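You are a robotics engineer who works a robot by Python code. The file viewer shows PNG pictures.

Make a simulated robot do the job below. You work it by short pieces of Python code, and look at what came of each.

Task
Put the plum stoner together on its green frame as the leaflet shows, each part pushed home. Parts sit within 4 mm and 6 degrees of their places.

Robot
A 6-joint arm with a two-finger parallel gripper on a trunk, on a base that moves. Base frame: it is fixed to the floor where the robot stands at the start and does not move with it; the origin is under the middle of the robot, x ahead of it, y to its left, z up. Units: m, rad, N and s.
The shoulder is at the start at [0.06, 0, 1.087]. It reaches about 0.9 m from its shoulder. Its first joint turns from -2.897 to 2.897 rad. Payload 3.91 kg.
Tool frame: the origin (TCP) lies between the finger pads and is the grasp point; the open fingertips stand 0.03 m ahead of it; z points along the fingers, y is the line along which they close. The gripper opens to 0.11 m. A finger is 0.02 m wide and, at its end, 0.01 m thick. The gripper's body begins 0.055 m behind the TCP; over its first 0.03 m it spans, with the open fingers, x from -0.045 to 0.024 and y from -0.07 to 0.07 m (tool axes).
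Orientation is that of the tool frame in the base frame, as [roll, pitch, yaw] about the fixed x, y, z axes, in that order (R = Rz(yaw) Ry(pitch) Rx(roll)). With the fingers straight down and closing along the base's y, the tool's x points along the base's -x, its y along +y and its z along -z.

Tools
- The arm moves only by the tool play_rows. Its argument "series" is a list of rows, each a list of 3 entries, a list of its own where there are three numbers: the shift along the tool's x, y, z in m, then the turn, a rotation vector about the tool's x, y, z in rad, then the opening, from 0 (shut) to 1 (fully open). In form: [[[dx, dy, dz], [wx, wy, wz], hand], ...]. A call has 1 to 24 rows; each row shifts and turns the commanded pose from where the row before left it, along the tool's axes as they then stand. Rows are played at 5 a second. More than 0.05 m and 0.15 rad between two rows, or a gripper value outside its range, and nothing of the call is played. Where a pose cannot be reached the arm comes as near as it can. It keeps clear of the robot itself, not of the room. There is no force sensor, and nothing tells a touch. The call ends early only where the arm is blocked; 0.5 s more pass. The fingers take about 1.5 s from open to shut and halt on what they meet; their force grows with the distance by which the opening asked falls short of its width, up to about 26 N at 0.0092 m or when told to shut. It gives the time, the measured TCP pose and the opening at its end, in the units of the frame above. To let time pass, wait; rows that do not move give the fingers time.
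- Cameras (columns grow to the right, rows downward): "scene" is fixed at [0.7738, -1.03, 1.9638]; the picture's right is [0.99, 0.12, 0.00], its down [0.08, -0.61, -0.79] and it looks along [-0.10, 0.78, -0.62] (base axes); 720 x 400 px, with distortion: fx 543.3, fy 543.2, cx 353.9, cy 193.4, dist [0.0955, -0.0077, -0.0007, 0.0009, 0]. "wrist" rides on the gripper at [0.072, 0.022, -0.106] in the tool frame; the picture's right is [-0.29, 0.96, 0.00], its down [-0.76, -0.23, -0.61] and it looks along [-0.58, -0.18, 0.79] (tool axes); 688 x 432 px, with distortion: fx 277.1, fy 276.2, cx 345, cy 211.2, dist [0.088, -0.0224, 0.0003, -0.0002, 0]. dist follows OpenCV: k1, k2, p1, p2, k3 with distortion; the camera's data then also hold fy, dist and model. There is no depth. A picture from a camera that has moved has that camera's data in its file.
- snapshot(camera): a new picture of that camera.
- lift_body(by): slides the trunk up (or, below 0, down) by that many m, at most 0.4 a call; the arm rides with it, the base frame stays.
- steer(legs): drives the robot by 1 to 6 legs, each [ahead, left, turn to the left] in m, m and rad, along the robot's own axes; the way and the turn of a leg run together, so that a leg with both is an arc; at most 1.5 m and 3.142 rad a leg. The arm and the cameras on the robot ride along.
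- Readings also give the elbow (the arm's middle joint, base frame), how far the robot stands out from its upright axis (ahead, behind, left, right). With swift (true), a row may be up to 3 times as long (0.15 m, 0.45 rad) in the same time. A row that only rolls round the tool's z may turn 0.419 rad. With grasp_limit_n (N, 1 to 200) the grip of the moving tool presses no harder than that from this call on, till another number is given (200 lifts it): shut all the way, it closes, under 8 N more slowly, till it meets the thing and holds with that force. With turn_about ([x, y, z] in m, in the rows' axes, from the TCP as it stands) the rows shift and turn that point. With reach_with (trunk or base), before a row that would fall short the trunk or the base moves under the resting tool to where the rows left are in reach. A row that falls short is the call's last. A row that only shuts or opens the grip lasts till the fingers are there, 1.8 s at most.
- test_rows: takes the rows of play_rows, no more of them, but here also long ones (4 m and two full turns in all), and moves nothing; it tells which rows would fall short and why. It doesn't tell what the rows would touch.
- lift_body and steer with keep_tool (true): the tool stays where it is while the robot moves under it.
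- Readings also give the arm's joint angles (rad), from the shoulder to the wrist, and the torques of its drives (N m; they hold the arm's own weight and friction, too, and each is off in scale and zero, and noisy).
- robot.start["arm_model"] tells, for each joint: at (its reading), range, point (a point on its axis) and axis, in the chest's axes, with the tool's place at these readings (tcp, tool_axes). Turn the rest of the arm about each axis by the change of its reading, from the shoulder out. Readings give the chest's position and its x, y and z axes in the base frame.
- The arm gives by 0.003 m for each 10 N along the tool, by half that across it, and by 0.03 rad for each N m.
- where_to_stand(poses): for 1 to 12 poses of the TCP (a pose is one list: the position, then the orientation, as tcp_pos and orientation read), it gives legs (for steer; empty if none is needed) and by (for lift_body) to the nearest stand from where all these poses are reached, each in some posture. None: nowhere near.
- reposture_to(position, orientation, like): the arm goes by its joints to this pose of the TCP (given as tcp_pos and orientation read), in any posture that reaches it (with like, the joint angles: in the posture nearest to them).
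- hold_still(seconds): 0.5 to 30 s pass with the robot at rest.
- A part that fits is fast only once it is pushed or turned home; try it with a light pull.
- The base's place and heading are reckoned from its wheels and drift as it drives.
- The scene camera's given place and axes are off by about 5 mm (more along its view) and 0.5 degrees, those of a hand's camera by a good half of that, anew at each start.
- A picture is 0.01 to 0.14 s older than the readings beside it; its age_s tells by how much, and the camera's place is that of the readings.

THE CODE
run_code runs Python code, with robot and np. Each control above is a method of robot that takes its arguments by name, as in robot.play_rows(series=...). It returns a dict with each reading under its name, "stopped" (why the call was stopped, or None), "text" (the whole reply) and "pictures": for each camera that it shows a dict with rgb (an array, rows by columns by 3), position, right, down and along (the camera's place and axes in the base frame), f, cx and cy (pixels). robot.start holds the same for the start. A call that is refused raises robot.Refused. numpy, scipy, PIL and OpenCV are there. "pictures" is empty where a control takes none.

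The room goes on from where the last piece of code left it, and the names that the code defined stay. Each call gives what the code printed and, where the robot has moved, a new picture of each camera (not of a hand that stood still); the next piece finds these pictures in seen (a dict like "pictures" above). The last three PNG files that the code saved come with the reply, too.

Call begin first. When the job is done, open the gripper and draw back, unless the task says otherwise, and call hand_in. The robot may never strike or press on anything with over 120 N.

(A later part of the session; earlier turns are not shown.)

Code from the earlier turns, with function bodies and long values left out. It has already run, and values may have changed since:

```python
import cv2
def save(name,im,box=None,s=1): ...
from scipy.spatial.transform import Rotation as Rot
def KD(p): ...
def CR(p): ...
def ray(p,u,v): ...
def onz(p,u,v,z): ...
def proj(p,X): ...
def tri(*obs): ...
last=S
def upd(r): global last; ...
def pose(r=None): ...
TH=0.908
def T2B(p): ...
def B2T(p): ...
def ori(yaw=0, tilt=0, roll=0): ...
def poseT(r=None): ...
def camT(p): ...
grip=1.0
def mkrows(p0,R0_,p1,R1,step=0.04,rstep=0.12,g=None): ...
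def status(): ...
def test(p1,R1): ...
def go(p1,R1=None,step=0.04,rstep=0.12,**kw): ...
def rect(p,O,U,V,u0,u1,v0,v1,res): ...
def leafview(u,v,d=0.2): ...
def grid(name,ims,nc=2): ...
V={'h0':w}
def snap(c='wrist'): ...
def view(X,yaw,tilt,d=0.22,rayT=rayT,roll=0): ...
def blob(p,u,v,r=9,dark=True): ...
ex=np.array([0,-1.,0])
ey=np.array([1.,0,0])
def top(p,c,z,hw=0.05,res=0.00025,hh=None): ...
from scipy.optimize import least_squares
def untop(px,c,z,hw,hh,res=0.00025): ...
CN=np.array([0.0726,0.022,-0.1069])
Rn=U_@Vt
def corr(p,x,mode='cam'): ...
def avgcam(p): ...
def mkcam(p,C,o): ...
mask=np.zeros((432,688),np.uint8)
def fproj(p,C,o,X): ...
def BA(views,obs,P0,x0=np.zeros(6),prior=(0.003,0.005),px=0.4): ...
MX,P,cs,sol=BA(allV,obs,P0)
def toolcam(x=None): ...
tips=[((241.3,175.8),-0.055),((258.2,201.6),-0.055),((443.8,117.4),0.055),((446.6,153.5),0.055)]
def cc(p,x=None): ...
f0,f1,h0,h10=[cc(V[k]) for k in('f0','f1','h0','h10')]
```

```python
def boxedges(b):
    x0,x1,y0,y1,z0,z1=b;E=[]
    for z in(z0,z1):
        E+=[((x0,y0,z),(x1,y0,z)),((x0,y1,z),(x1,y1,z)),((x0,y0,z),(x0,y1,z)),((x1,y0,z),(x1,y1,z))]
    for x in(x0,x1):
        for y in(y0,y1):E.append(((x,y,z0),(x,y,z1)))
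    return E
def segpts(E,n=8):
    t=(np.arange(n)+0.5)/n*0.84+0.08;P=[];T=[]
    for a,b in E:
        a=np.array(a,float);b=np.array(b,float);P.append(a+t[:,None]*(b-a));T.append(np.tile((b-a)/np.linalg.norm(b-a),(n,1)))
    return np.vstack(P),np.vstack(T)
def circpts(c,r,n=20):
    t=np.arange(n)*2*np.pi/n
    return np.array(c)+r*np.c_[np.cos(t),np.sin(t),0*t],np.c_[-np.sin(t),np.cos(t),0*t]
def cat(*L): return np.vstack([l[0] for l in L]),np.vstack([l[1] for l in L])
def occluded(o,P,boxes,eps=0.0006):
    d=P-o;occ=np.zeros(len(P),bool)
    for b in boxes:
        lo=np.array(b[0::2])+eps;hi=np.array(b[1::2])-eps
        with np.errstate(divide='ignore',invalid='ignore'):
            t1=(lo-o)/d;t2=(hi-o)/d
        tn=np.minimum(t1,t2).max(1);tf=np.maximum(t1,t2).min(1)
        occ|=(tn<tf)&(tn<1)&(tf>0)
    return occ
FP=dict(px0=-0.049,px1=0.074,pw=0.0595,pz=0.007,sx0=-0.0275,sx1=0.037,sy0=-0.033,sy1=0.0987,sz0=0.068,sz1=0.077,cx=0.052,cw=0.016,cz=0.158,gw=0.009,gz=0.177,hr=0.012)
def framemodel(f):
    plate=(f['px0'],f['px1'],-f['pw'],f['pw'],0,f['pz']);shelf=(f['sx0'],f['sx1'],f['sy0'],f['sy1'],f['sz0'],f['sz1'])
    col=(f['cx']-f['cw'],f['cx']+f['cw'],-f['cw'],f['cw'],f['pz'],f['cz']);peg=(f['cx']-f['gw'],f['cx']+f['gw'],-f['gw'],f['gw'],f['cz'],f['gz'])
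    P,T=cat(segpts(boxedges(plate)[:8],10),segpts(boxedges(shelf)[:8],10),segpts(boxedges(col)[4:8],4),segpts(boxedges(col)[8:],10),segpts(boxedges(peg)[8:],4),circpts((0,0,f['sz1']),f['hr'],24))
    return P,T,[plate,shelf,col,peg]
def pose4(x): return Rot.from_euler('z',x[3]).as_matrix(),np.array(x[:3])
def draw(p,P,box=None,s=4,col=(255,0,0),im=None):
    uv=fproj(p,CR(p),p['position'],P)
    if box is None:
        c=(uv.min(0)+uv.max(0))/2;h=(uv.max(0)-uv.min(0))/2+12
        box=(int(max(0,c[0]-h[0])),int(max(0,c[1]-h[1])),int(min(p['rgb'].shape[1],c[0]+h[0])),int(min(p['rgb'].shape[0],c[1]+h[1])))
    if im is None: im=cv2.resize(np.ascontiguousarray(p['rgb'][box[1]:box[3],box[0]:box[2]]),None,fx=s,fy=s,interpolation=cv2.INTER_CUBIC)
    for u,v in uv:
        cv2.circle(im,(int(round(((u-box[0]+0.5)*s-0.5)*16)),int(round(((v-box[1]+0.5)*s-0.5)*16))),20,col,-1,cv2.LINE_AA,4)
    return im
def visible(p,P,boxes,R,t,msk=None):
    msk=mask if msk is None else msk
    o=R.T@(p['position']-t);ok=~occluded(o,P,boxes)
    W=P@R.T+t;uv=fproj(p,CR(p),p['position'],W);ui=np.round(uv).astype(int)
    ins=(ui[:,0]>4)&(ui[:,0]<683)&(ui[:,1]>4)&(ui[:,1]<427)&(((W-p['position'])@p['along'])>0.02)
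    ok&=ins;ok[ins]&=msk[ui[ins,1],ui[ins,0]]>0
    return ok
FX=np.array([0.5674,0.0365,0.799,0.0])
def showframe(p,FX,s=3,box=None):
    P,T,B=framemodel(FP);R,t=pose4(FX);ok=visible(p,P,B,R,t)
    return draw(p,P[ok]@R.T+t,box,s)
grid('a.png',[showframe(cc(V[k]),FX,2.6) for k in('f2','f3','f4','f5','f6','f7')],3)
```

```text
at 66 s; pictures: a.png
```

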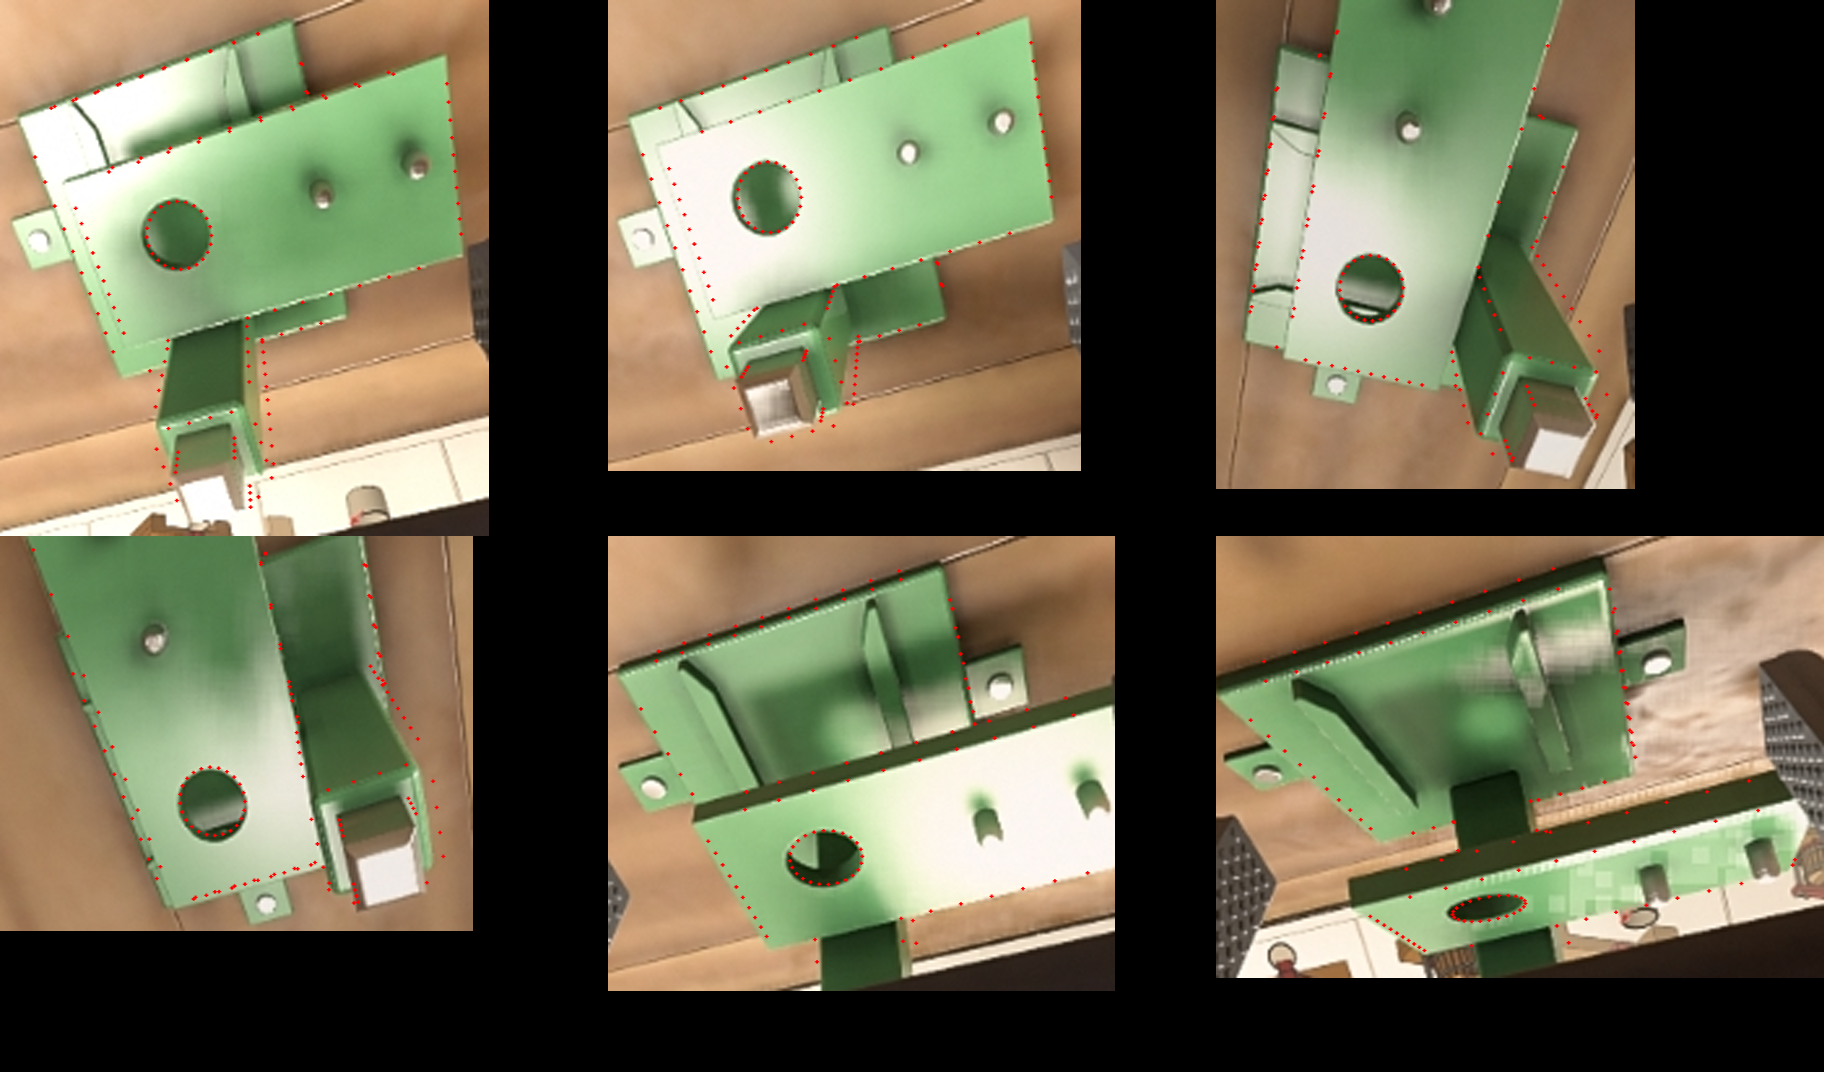

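```python
from scipy.ndimage import map_coordinates
def edges_find(p,W,Tw,rng=3.0,thr=6):
    if 'lab' not in p: p['lab']=cv2.GaussianBlur(p['rgb'].astype(np.float32),(0,0),0.6)
    C,o=CR(p),p['position'];uv=fproj(p,C,o,W);t=fproj(p,C,o,W+Tw*1e-4)-uv;tl=np.linalg.norm(t,axis=1,keepdims=True);t/=tl+1e-12
    n=np.c_[-t[:,1],t[:,0]];ss=np.arange(-rng-0.5,rng+0.51,0.25)
    prof=0
    for k in(-1,0,1):
        q=uv[:,None]+ss[None,:,None]*n[:,None]+k*t[:,None]
        prof=prof+np.stack([map_coordinates(p['lab'][...,c],[q[...,1],q[...,0]],order=1,mode='nearest') for c in range(3)],-1)/3
    gr=np.linalg.norm(prof[:,4:]-prof[:,:-4],axis=-1);s2=ss[2:-2]
    gw=gr*np.exp(-0.5*(s2/(rng*0.9))**2)
    i=gw.argmax(1);ar=np.arange(len(i));ok=(i>0)&(i<len(s2)-1)&(gr[ar,i]>thr)
    w=np.clip(gr-0.6*gr[ar,i][:,None],0,None)*(np.abs(s2[None]-s2[i][:,None])<1.01);off=(w*s2).sum(1)/(w.sum(1)+1e-9)
    return uv+n*off[:,None],n,ok
def fitmodel(views,model,par,free,X,rngs=(4,3,2,1.5),pv=(0.0005,0.0013),mount=False,Xsig=(0.02,0.02,0.02,0.1),masks=None,posef=pose4,verbose=True,psig=0.003):
    par=dict(par);X=np.array(X,float);nx=len(X);nk=len(views);nf=len(free)
    x=np.r_[X,[par[k] for k in free],np.zeros(6),np.zeros(6*nk)];x00=x.copy()
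    def unp(x):
        f=dict(par);f.update(zip(free,x[nx:nx+nf]));m=x[nx+nf:nx+nf+6];d=x[nx+nf+6:].reshape(-1,6)
        cs=[(CR(p)@Rot.from_rotvec(m[3:]+e[3:]).as_matrix(),p['position']+CR(p)@(m[:3]+e[:3])) for p,e in zip(views,d)]
        return f,cs,m,d
    for rng in rngs:
        f,cs,_,_=unp(x);P,T,B=model(f);R,t=posef(x[:nx]);data=[]
        for j,(p,c) in enumerate(zip(views,cs)):
            if 'lab' not in p: p['lab']=cv2.GaussianBlur(p['rgb'].astype(np.float32),(0,0),0.6)
            q=mkcam(p,*c);idx=np.where(visible(q,P,B,R,t,masks[j] if masks else None))[0]
            e,n,ok=edges_find(q,P[idx]@R.T+t,T[idx]@R.T,rng);data.append((idx[ok],e[ok],n[ok]))
        def res(x):
            f,cs,m,d=unp(x);P,T,B=model(f);R,t=posef(x[:nx]);W=P@R.T+t
            r=[((fproj(p,*c,W[i])-e)*n).sum(1)/0.7 for p,c,(i,e,n) in zip(views,cs,data)]
            r=np.concatenate(r);r=np.sign(r)*np.sqrt(np.log1p(r*r))
            return np.concatenate([r,(x[:nx]-x00[:nx])/np.array(Xsig),(x[nx:nx+nf]-x00[nx:nx+nf])/psig,m/(np.array([.0006,.0012,.002,.002,.002,.002]) if mount else 1e-6),(d[:,:3]/pv[0]).ravel(),(d[:,3:]/pv[1]).ravel()])
        s=least_squares(res,x,x_scale=0.001,max_nfev=12);x=s.x
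    f,cs,m,d=unp(x);sd=np.sqrt(np.diag(np.linalg.inv(s.jac.T@s.jac)))
    if verbose:
        print('X',x[:nx],'+-',sd[:nx],'n',[len(a[0]) for a in data],'rms',np.sqrt(np.mean(s.fun**2)).round(2))
        if nf: print({k:round(float(f[k]),4) for k in free})
        if mount: print('mount d',m,sd[nx+nf:nx+nf+6])
    return x[:nx],f,[mkcam(p,*c) for p,c in zip(views,cs)],m
FP.update(cx=0.051,cw=0.014)
ks=['f0','f1','f2','f3','f4','f5','f6','f7','h0','h10']
FX,FP,cs,m=fitmodel([cc(V[k]) for k in ks],framemodel,FP,list(FP),FX,mount=True)
grid('a.png',[showframe(c,FX,2.6) for c in cs[2:8]],3)
```

```text
X [ 0.5667  0.0356  0.7993 -0.0074] +- [0.0004 0.0004 0.0007 0.0018] n [149, 121, 159, 134, 128, 126, 105, 128, 95, 100] rms 0.49
{'px0': -0.0489, 'px1': 0.0748, 'pw': 0.0594, 'pz': 0.0065, 'sx0': -0.0277, 'sx1': 0.037, 'sy0': -0.0335, 'sy1': 0.0998, 'sz0': 0.066, 'sz1': 0.0756, 'cx': 0.0517, 'cw': 0.0141, 'cz': 0.1547, 'gw': 0.0088, 'gz': 0.177, 'hr': 0.0126}
mount d [ 0.0002 -0.0007  0.0004  0.0011 -0.0026  0.0015] [0.0004 0.0006 0.0008 0.0011 0.0011 0.0012]
at 66 s; pictures: a.png
```

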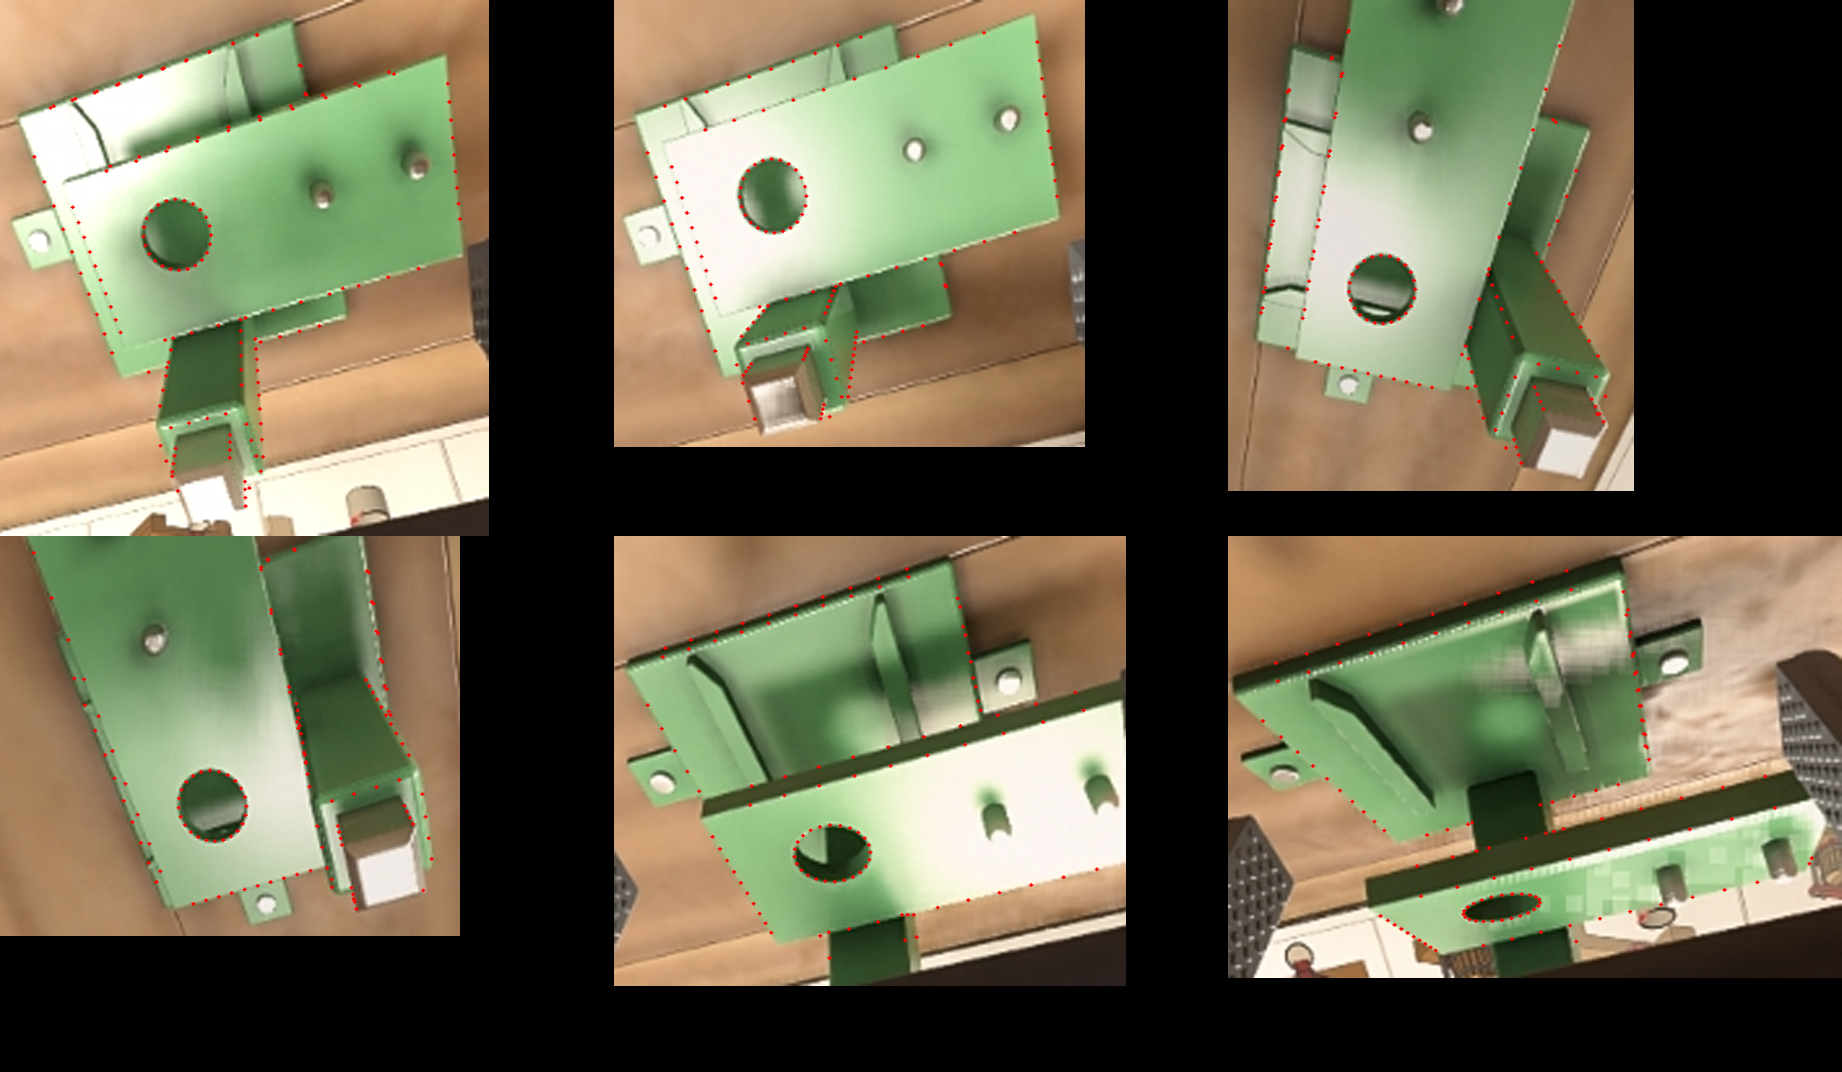

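```python
MX0=MX.copy()
for x in(MX0,MX0+m):
    tc=toolcam(x);print(x,tc['position'])
    for uv,y in tips:
        o,d=ray(tc,*uv);print(o+d*(y-o[1])/d[1], o+d*(0.027-o[2])/d[2])
CS=dict(zip(ks,cs))
RF,tF=pose4(FX)
def inF(X): return RF.T@(X-tF)
def zp(k,x,y,ox=170,oy=0,s=2): return (CS[k],(x+0.5)/s-0.5+ox,(y+0.5)/s-0.5+oy)
for n,o in dict(pin1=[zp('f2',436,199),zp('f3',430,164),zp('f4',384,101),zp('f5',268,82),zp('f6',454,360)],pin2=[zp('f2',510,177),zp('f3',503,140),zp('f6',535,341)],
   peg=[zp('f3',322,359),zp('f4',496,348),zp('f5',447,263),zp('f2',349,434)],railRtip=[zp('f6',217,230),zp('f7',191,259),zp('f2',244,127)],railLtip=[zp('f6',363,180),zp('f7',364,202),zp('f2',366,84)],
   railRknee=[zp('f6',237,255),zp('f7',221,275),zp('f2',264,149)]).items():
    X,e=tri(*o);print(n,inF(X),e*1000)
def ftop(p,z,x0,x1,y0,y1,res=0.00025): # image: up=+x, left=+y
    return rect(p,tF+np.array([0,0,z]),RF@ex,RF@ey,-y1,-y0,x0,x1,res)
grid('a.png',[ftop(CS[k],0.0145,-0.06,0.05,-0.05,0.05,0.0002) for k in('f6','f7','h10')],3)
```

```text
[ 0.0026  0.0032 -0.0002 -0.0032 -0.0013  0.0021] [ 0.0695  0.0237 -0.109 ]
[ 0.0099 -0.055   0.0274] [ 0.0101 -0.0548  0.027 ]
[-0.0092 -0.055   0.0281] [-0.0085 -0.0544  0.027 ]
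[0.0116 0.055  0.0241] [0.0103 0.0557 0.027 ]
[-0.0079  0.055   0.0242] [-0.0095  0.0557  0.027 ]
[ 0.0028  0.0025  0.0002 -0.0021 -0.0038  0.0036] [ 0.0697  0.024  -0.1083]
[ 0.0105 -0.055   0.0282] [ 0.011  -0.0543  0.027 ]
[-0.0085 -0.055   0.0288] [-0.0075 -0.0539  0.027 ]
[0.0119 0.055  0.0248] [0.011  0.0555 0.027 ]
[-0.0076  0.055   0.0252] [-0.0087  0.0554  0.027 ]
pin1 [0.0007 0.0538 0.0852] [0.1623 0.4029 0.2794 0.2909 0.1489]
pin2 [0.0008 0.0858 0.0863] [0.4221 0.566  0.6928]
peg [ 0.0523 -0.0001  0.1797] [1.057  0.77   0.0129 0.5616]
railRtip [-0.047  -0.0345  0.0131] [0.4482 0.6187 0.5088]
railLtip [-0.0471  0.0342  0.0112] [0.323  0.0884 0.2422]
railRknee [-0.0345 -0.0289  0.0148] [1.9304 0.6267 1.7106]
at 66 s; pictures: a.png
```

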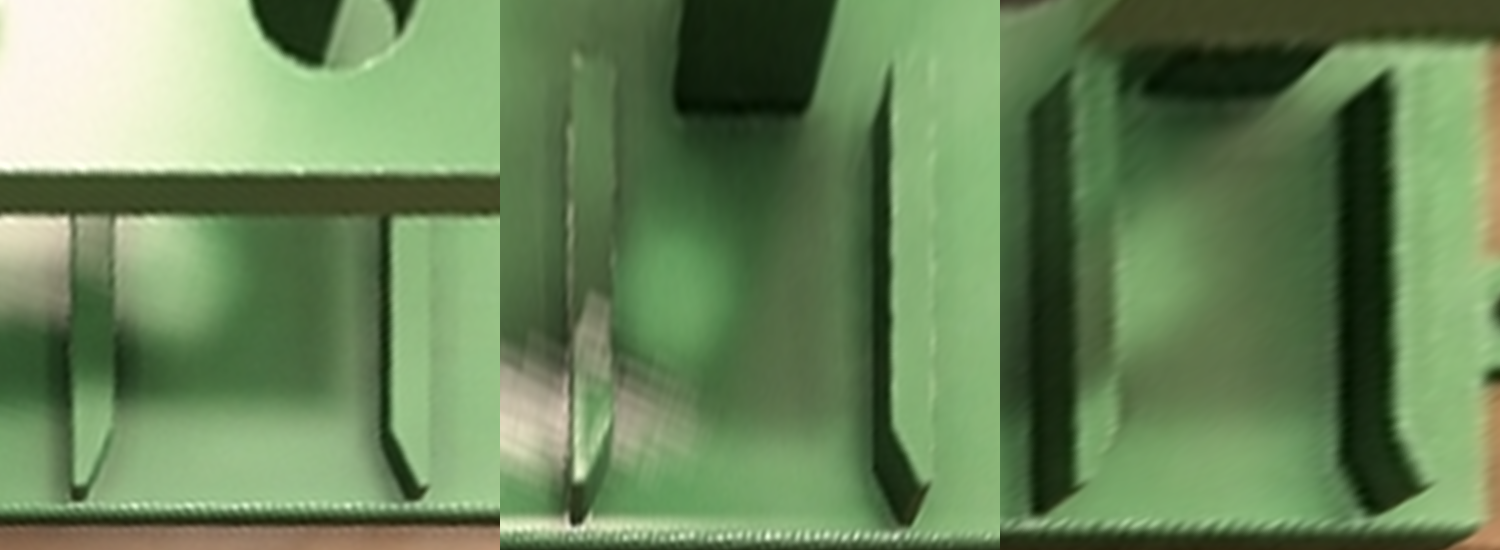

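```python
MX=MX0+0.5*m
FX0=FX.copy()
import pickle
go([0.44,0.10,1.00],ori(0,15))
go([0.46,0.30,1.16],ori(0,0))
def baseT():
    x,y,h=last['robot x, y, heading'];p=B2T([x,y,0]);return np.array([p[0],p[1],h-TH])
def drive(a,l,h=0):
    b=baseT();d=Rot.from_euler('z',-b[2]).as_matrix()@np.array([a-b[0],l-b[1],0])
    r=upd(robot.steer(legs=[[float(d[0]),float(d[1]),float(h-b[2]) if abs(h-b[2])>0.01 else 0.0]]));print('base',baseT());return r
print(baseT())
drive(0.0,-0.55)
status()
V['s0']=snap()
save('a.png',V['s0']['rgb'],(0,0,688,300),2)
```

```text
go err mm [0.0638 0.4493 0.1   ] deg [-0.1436 -0.1833 -0.1193]
go err mm [ 0.4294  0.4195 -0.8   ] deg [ 0.1485 -0.0573 -0.0233]
[-0.0055  0.3444  0.    ]
base [-0.0025 -0.5412  0.001 ]
t 74.2 tcpT [ 0.4641 -0.5847  1.1589] z [ 0.003   0.0016 -1.    ] y [-0.0026  1.      0.0016] open 0.1099 q [0.113, 0.293, 0.0, 1.426, 0.002, 1.419, -0.113]
at 74 s; pictures: scene, wrist, a.png
```

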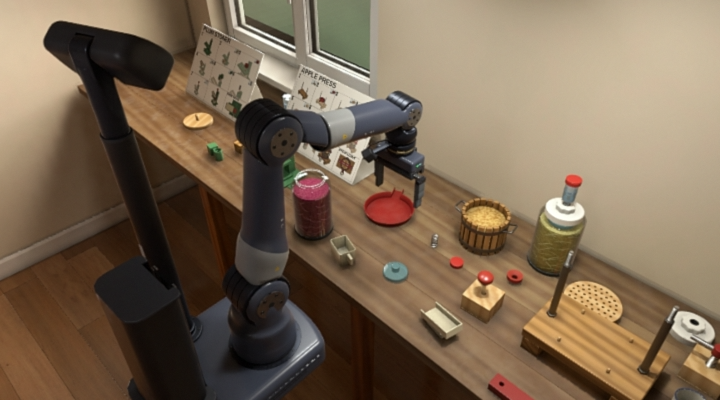

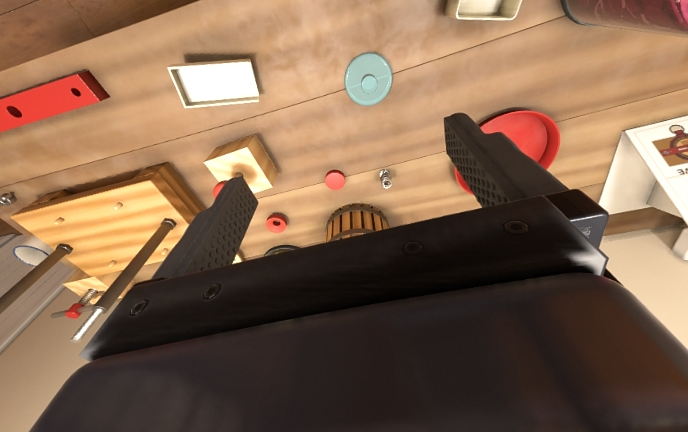

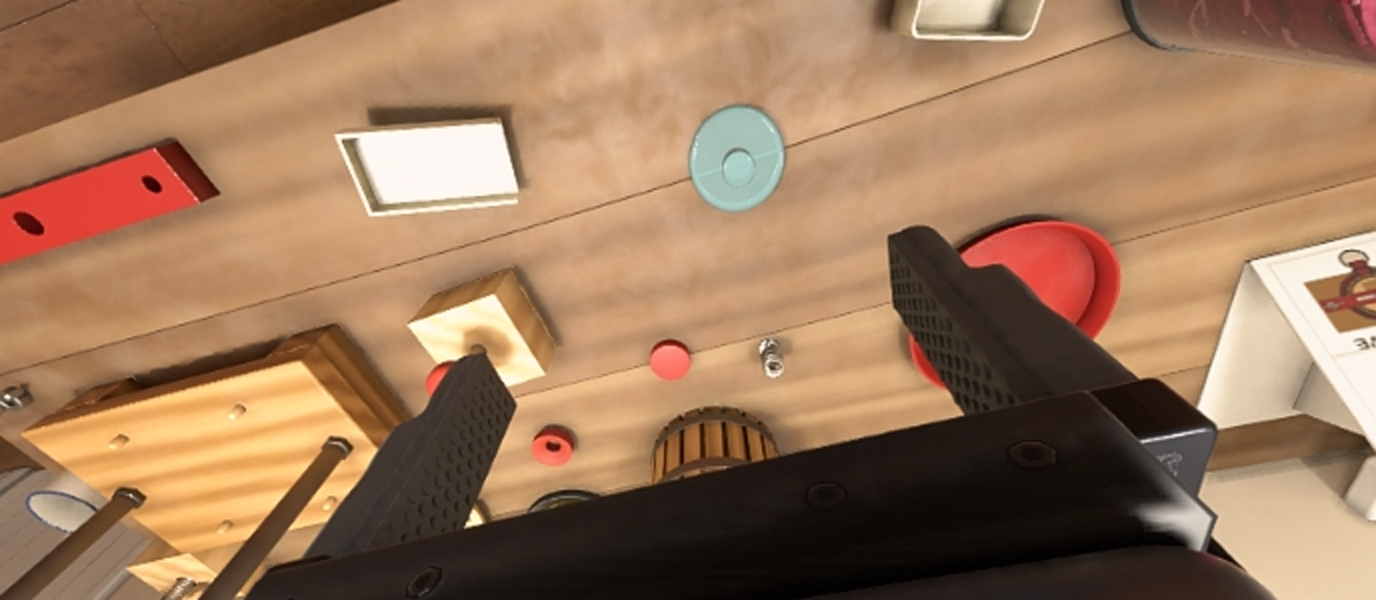

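```python
s0=cc(V['s0'])
print(onz(s0,480,10,0.85),onz(s0,565,8,0.8),onz(s0,590,25,0.8))
B=np.array([0.44,-0.40,0.84])
go([0.45,-0.46,1.08],ori(80,0))
for k,(yaw,tilt,d) in enumerate([(80,-10,0.24),(80,20,0.21),(30,10,0.21),(125,10,0.21)]):
    V['b%d'%k]=view(B,yaw,tilt,d);status()
grid('a.png',[cv2.resize(V['b%d'%k]['rgb'][:230,230:460],None,fx=3,fy=3,interpolation=cv2.INTER_CUBIC) for k in range(4)],2)
```

```text
[ 0.462  -0.4141  0.85  ] [ 0.5029 -0.2929  0.8   ] [ 0.5336 -0.2585  0.8   ]
go err mm [ 0.6666  0.6497 -0.4   ] deg [ 0.0307 -0.1562  0.0188]
go err mm [ 1.0329 -1.7887  0.0052] deg [-0.0108  0.0931  0.003 ]
t 78.6 tcpT [ 0.4471 -0.3763  0.9605] z [-0.0317 -0.1712 -0.9847] y [-0.9848  0.1736  0.0016] open 0.1099 q [-0.469, 0.642, 0.0, 1.602, -0.166, 1.007, -0.829]
go err mm [-0.5248 -0.4352  0.3374] deg [-0.0451  0.0951 -0.1219]
t 80.1 tcpT [ 0.4401 -0.4208  0.9337] z [ 0.0585  0.336  -0.9401] y [-0.9844  0.1757  0.0015] open 0.1099 q [-0.136, 0.593, 0.0, 1.857, 0.562, 0.66, -1.7]
go err mm [-0.4354  0.1519  0.7943] deg [-0.1336 -0.1741 -0.0935]
t 82.0 tcpT [ 0.4387 -0.4052  0.9362] z [ 0.1535  0.0843 -0.9845] y [-0.4986  0.8668 -0.0035] open 0.1099 q [-0.328, 0.557, 0.0, 1.871, 0.059, 0.541, -0.243]
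go err mm [-0.4103 -0.0894 -0.9057] deg [0.0495 0.0757 0.2885]
t 85.1 tcpT [ 0.445  -0.4005  0.9345] z [-0.1016  0.1426 -0.9846] y [-0.8163 -0.5777  0.0006] open 0.1099 q [-0.265, 0.658, 0.0, 1.686, 0.218, 0.871, -2.066]
at 85 s; pictures: scene, wrist, a.png
```

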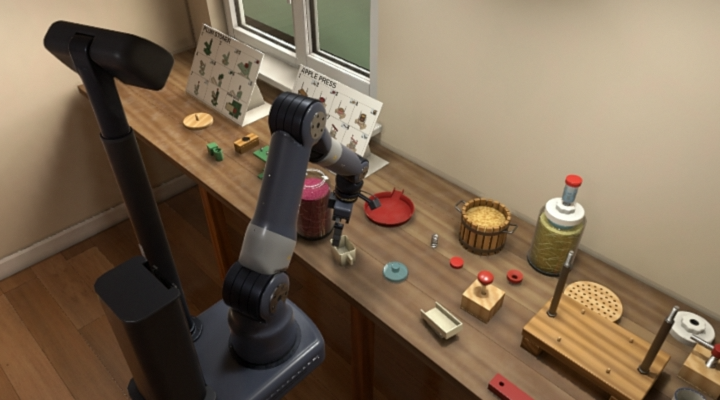

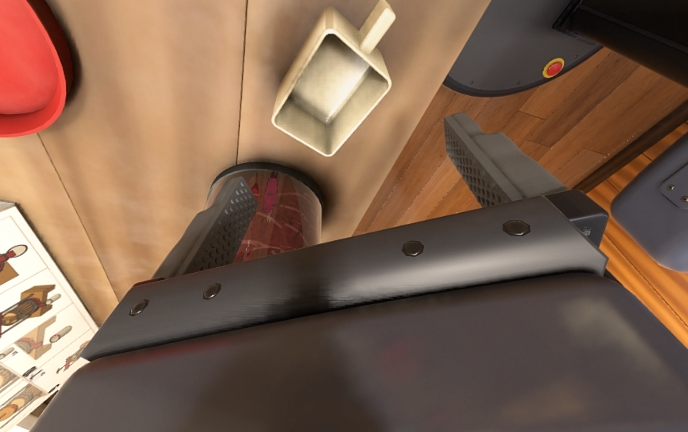

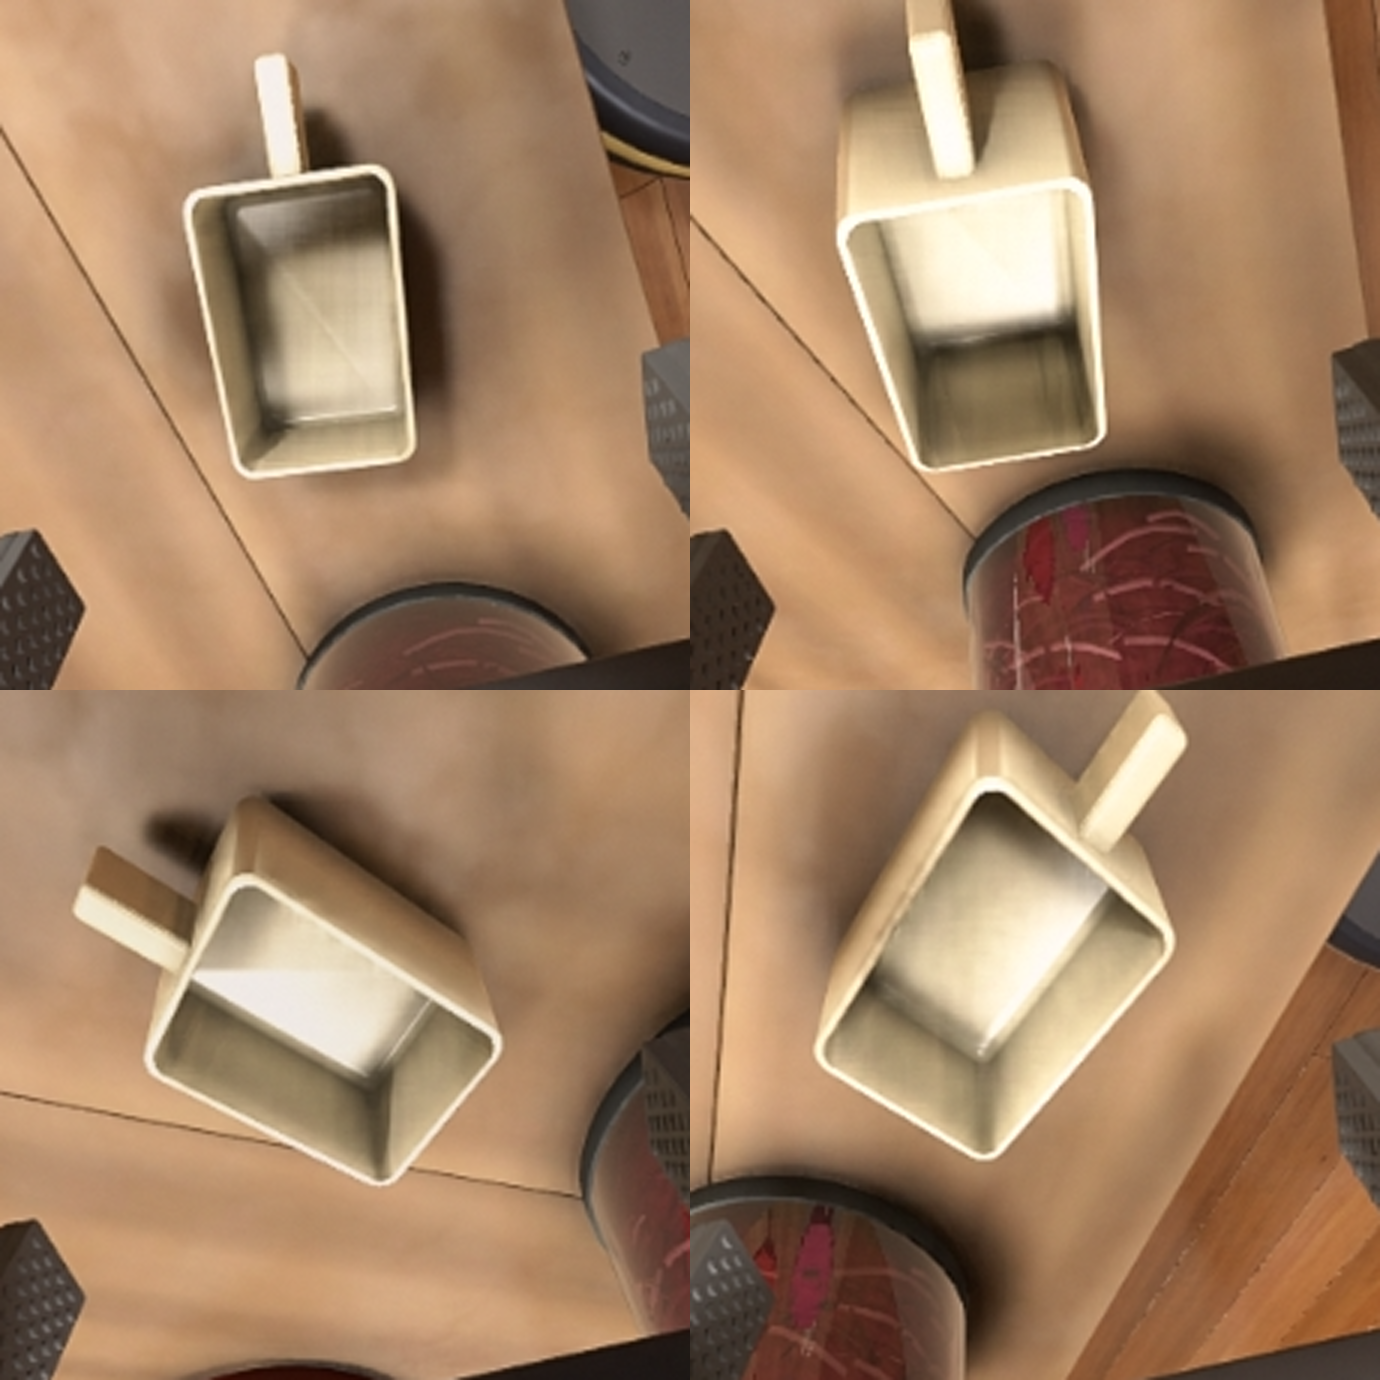

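```python
bv=[cc(V['b%d'%k]) for k in range(4)]
def zq(p,x,y,ox=230,oy=0,s=3): return (p,(x+0.5)/s-0.5+ox,(y+0.5)/s-0.5+oy)
pts={'c1':[(187,193),(150,222),(243,178),(300,83)],'c2':[(388,166),(395,180),(145,372),(483,252)],'c3':[(413,458),(412,443),(383,494),(296,469)],'c4':[(240,476),(230,469),(502,358),(125,365)],'ht':[(270,55),(238,32),(78,205),(487,34)],'hb':[(287,174),(265,176),(184,268),(407,155)]}
Q={}
for n,l in pts.items():
    Q[n],e=tri(*[zq(p,*xy) for p,xy in zip(bv,l)]);print(n,Q[n],e*1000)
c=(Q['c1']+Q['c2']+Q['c3']+Q['c4'])/4;d=(Q['c3']+Q['c4']-Q['c1']-Q['c2']);yaw=np.arctan2(d[1],d[0]);print(c,np.degrees(yaw))
BP=dict(hl=0.036,hw=0.026,h=c[2]-0.7993,x0=-0.061,t=0.004,z0=0.014,z1=0.044)
def binmodel(f):
    b=(-f['hl'],f['hl'],-f['hw'],f['hw'],0,f['h']);hd=(f['x0'],-f['hl'],-f['t'],f['t'],f['z0'],f['z1'])
    P,T=cat(segpts(boxedges(b)[:8],10),segpts(boxedges(hd),4))
    return P,T,[b,hd]
def show(p,model,par,X,s=3,box=None,posef=pose4,msk=None):
    P,T,B=model(par);R,t=posef(X);ok=visible(p,P,B,R,t,msk)
    return draw(p,P[ok]@R.T+t,box,s)
BX,BP,bcs,_=fitmodel(bv,binmodel,BP,list(BP),[c[0],c[1],0.7993,yaw],Xsig=(0.02,0.02,0.0005,0.1))
grid('a.png',[show(p,binmodel,BP,BX,3.5) for p in bcs],2)
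```

```text
c1 [ 0.4555 -0.4333  0.8182] [15.8616 16.1187 30.6303  2.5887]
c2 [ 0.4219 -0.4354  0.8852] [12.9662 13.4511 14.1663  5.414 ]
c3 [ 0.4409 -0.3826  0.8851] [14.823  13.2435 14.521   5.2777]
c4 [ 0.4836 -0.3576  0.8181] [16.2511 14.8594 29.2207  1.8393]
ht [ 0.4296 -0.4573  0.8414] [0.5159 0.3496 0.3651 0.5427]
hb [ 0.4372 -0.4351  0.8428] [0.6082 0.8085 0.5619 0.9047]
[ 0.4505 -0.4022  0.8516] 69.89009476085033
X [ 0.4501 -0.4001  0.7997  1.232 ] +- [0.0003 0.0003 0.0005 0.0016] n [77, 71, 89, 85] rms 0.44
{'hl': 0.0363, 'hw': 0.0262, 'h': 0.0475, 'x0': -0.0604, 't': 0.0038, 'z0': 0.0183, 'z1': 0.0407}
at 85 s; pictures: a.png
```

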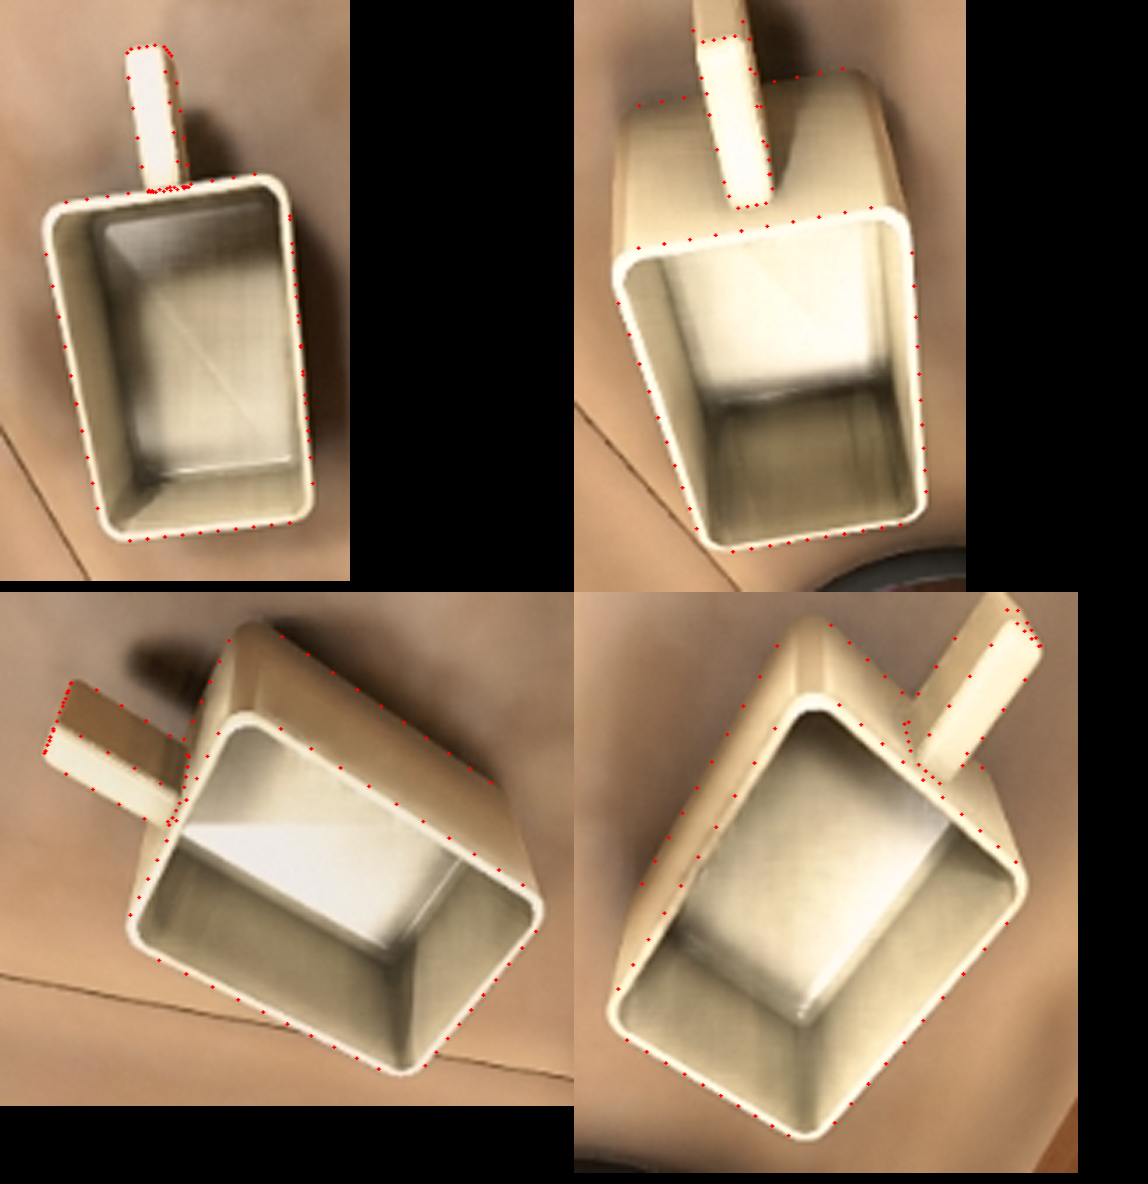

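```python
def setgrip(g,n=1,**kw):
    global grip
    grip=g
    r=upd(robot.play_rows(series=[[[0,0,0],[0,0,0],float(g)]]*n,**kw));print('opening',r['opening']);return r
def est():
    p=snap();C,o=avgcam(p);R=C@Rn.T;return o-R@CN,R,p
RB,tB=pose4(BX)
Rg=ori(np.degrees(BX[3]),28)
pg=tB+RB@np.array([-0.0605,0,0.043])
go([0.44,-0.46,0.96],ori(90,15))
grip=0.4
go(pg-0.045*Rg[:,2],Rg)
setgrip(0.4,3)
p,R,w=est();print(RB.T@(p-tB),np.degrees(Rot.from_matrix(R@Rg.T).as_rotvec()));status()
w=cc(w)
save('a.png',show(w,binmodel,BP,BX,4,(230,60,470,260)))
```

```text
go err mm [-0.2429 -0.0009 -0.5   ] deg [ 0.1261  0.0327 -0.1174]
go err mm [ 0.9529  0.0549 -0.284 ] deg [-0.1555  0.0228  0.132 ]
opening 0.0437
[-0.0807 -0.0009  0.0832] [-0.1707 -0.0959  0.1237]
t 88.8 tcpT [ 0.4241 -0.4769  0.8825] z [ 0.157   0.4399 -0.8842] y [-0.9438  0.3305 -0.0032] open 0.0437 q [0.084, 0.71, 0.0, 1.991, 1.037, 0.552, -2.246]
at 89 s; pictures: scene, wrist, a.png
```

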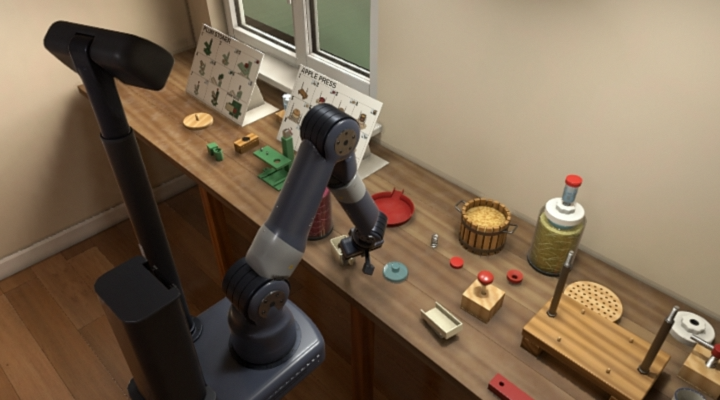

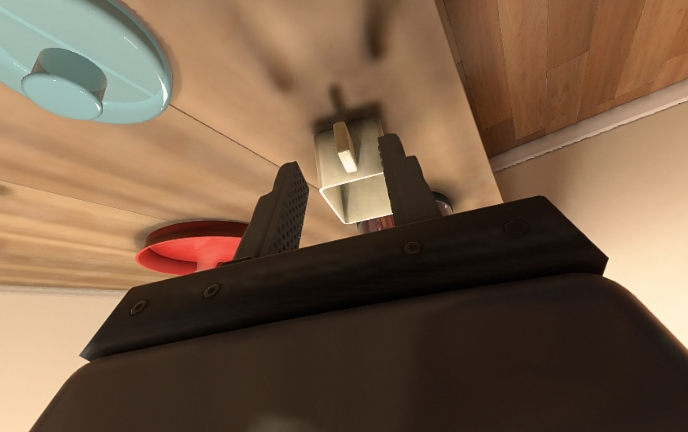

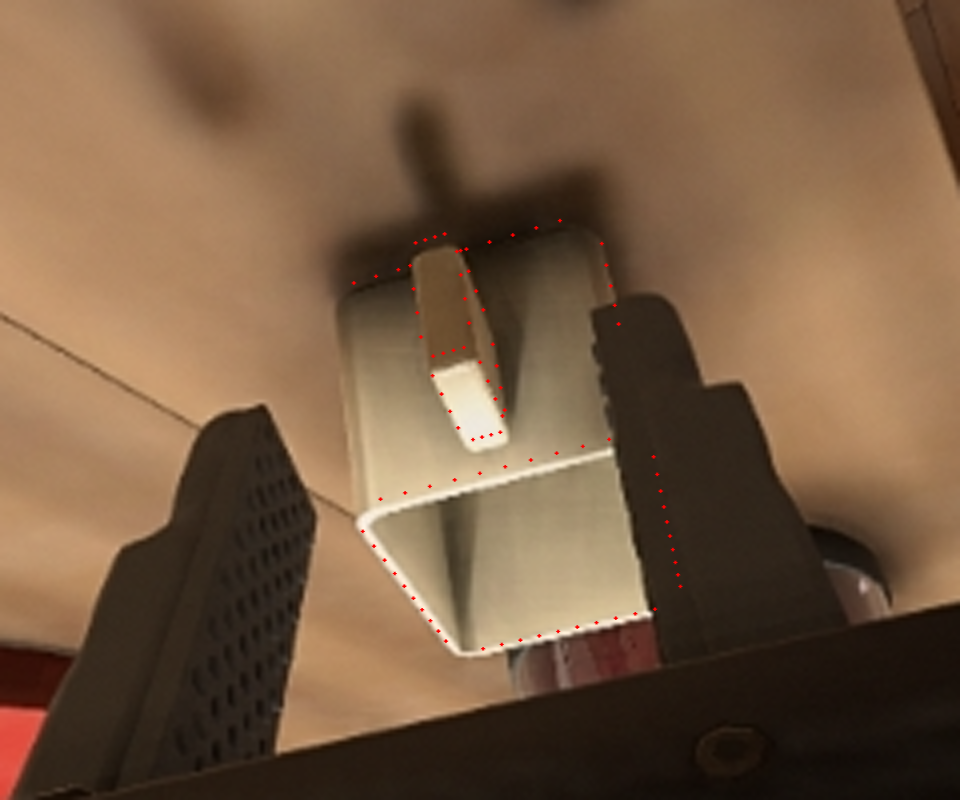

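```python
def gmask(op):
    m=np.zeros((432,688),np.uint8);cv2.fillPoly(m,[np.array([(0,0),(687,0),(687,330),(614,262),(612,212),(580,184),(540,190),(128,281),(72,356),(0,420)])],255)
    tc=toolcam()
    for sg in(-1,1):
        for (z0,z1,th,xw) in((0.005,0.0285,0.0115,0.0105),(-0.02,0.012,0.019,0.0115),(-0.056,-0.015,0.025,0.014)):
            P=np.array([[x,sg*(op/2+y),z] for x in(-xw,xw) for y in(-0.0005,th) for z in(z0,z1)])
            cv2.fillConvexPoly(m,cv2.convexHull(np.round(fproj(tc,CR(tc),tc['position'],P)).astype(np.int32)),0)
    return cv2.erode(m,np.ones((5,5)))
mk=gmask(last['opening'])
BX,BP,bcs,_=fitmodel(bv+[w],binmodel,BP,list(BP),BX,Xsig=(0.02,0.02,0.0005,0.1),masks=[mask]*4+[mk],mount=True)
im=w['rgb'].copy();im[mk==0]//=2
save('b.png',im)
save('a.png',show(bcs[-1],binmodel,BP,BX,4,(230,60,470,260),msk=mk))
RB,tB=pose4(BX)
Rg=ori(np.degrees(BX[3]),28)
pg=tB+RB@np.array([-0.0605,0,0.043])
go(pg,Rg,step=0.015)
p,R,w=est();print(RB.T@(p-tB),np.degrees(Rot.from_matrix(R@Rg.T).as_rotvec()))
```

```text
X [ 0.4499 -0.3998  0.7999  1.2325] +- [0.0005 0.0005 0.0005 0.0024] n [96, 68, 92, 81, 72] rms 0.45
{'hl': 0.0352, 'hw': 0.026, 'h': 0.0481, 'x0': -0.0607, 't': 0.0038, 'z0': 0.019, 'z1': 0.0408}
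mount d [-0.     -0.001   0.0003 -0.0012  0.0003  0.0004] [0.0004 0.0007 0.0014 0.0015 0.0017 0.0017]
go err mm [0.1394 0.0311 0.3975] deg [0.1412 0.5186 0.1163]
[-0.0598 -0.0003  0.0433] [0.1253 0.4527 0.0631]
at 90 s; pictures: scene, wrist, b.png, a.png
```

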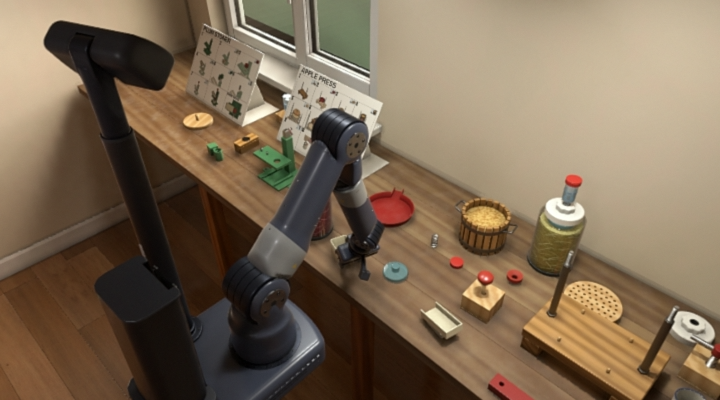

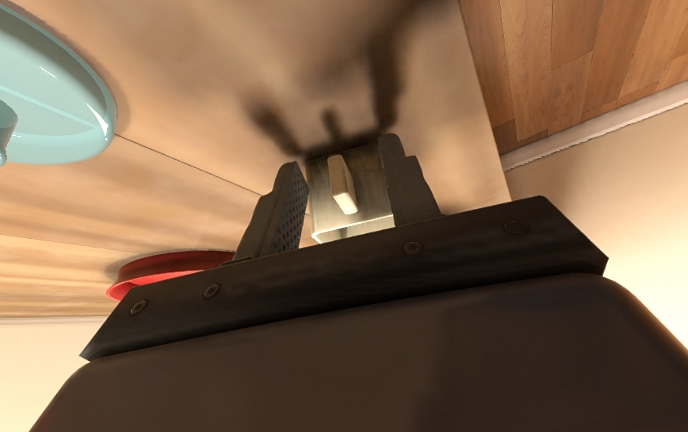

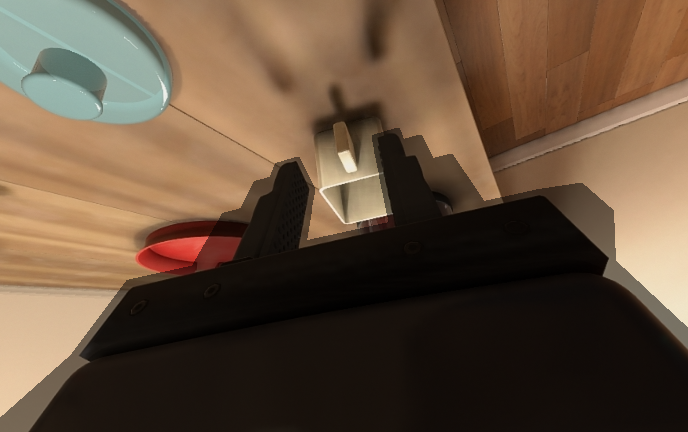

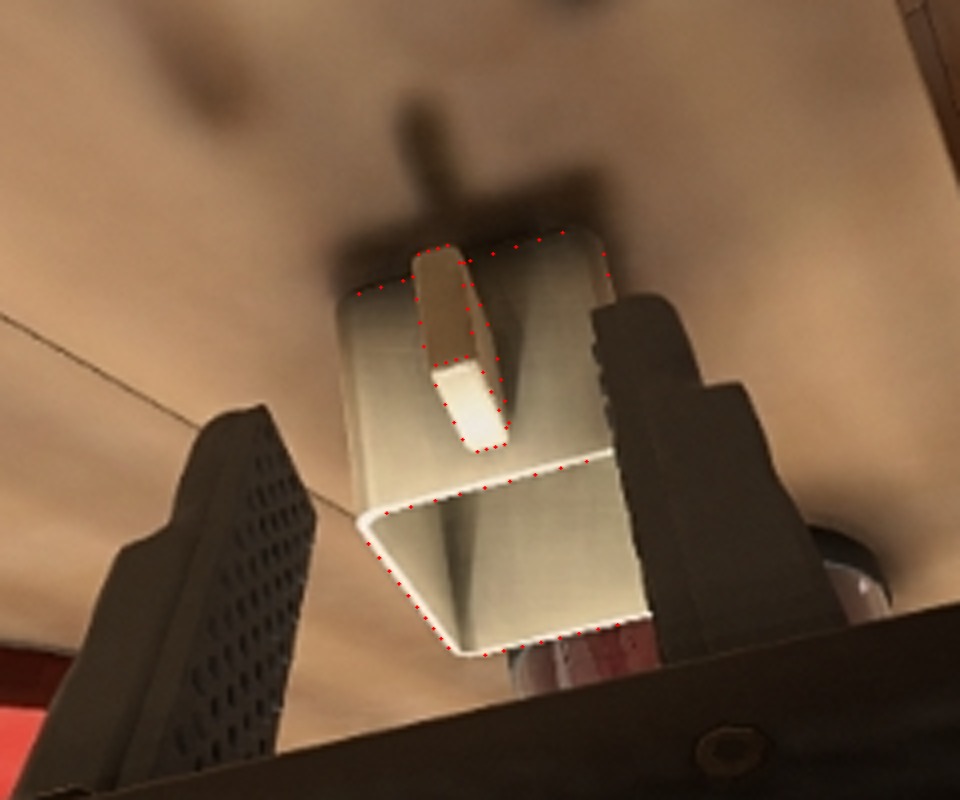

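```python
setgrip(0.0,1)
setgrip(0.0,2)
p,R,w=est();w=cc(w);mk=gmask(last['opening'])
a=show(w,binmodel,BP,BX,4,(260,110,430,260),msk=mk)
G_bin=(R.T@RB,R.T@(tB-p))   # bin in tool frame
print(G_bin)
go(p+[0,0,0.05],R,step=0.015)
p,R,w=est();w=cc(w)
def heldshow(w,model,par,G,s=4,box=None,msk=None):
    tc=toolcam();tc['rgb']=w['rgb']
    return show(tc,model,par,None,s,box,posef=lambda x:G,msk=msk)
b=heldshow(w,binmodel,BP,G_bin,4,(260,110,430,260),mk)
grid('a.png',[a,b])
```

```text
opening 0.0072
opening 0.0072
(array([[-0.8834,  0.0029, -0.4687],
       [-0.0003,  1.    ,  0.0067],
       [ 0.4687,  0.006 , -0.8833]]), array([-0.0322, -0.0002,  0.0661]))
go err mm [-2.9562 -0.8352  1.5034] deg [-0.1666  0.0078 -0.0638]
at 93 s; pictures: scene, wrist, a.png
```

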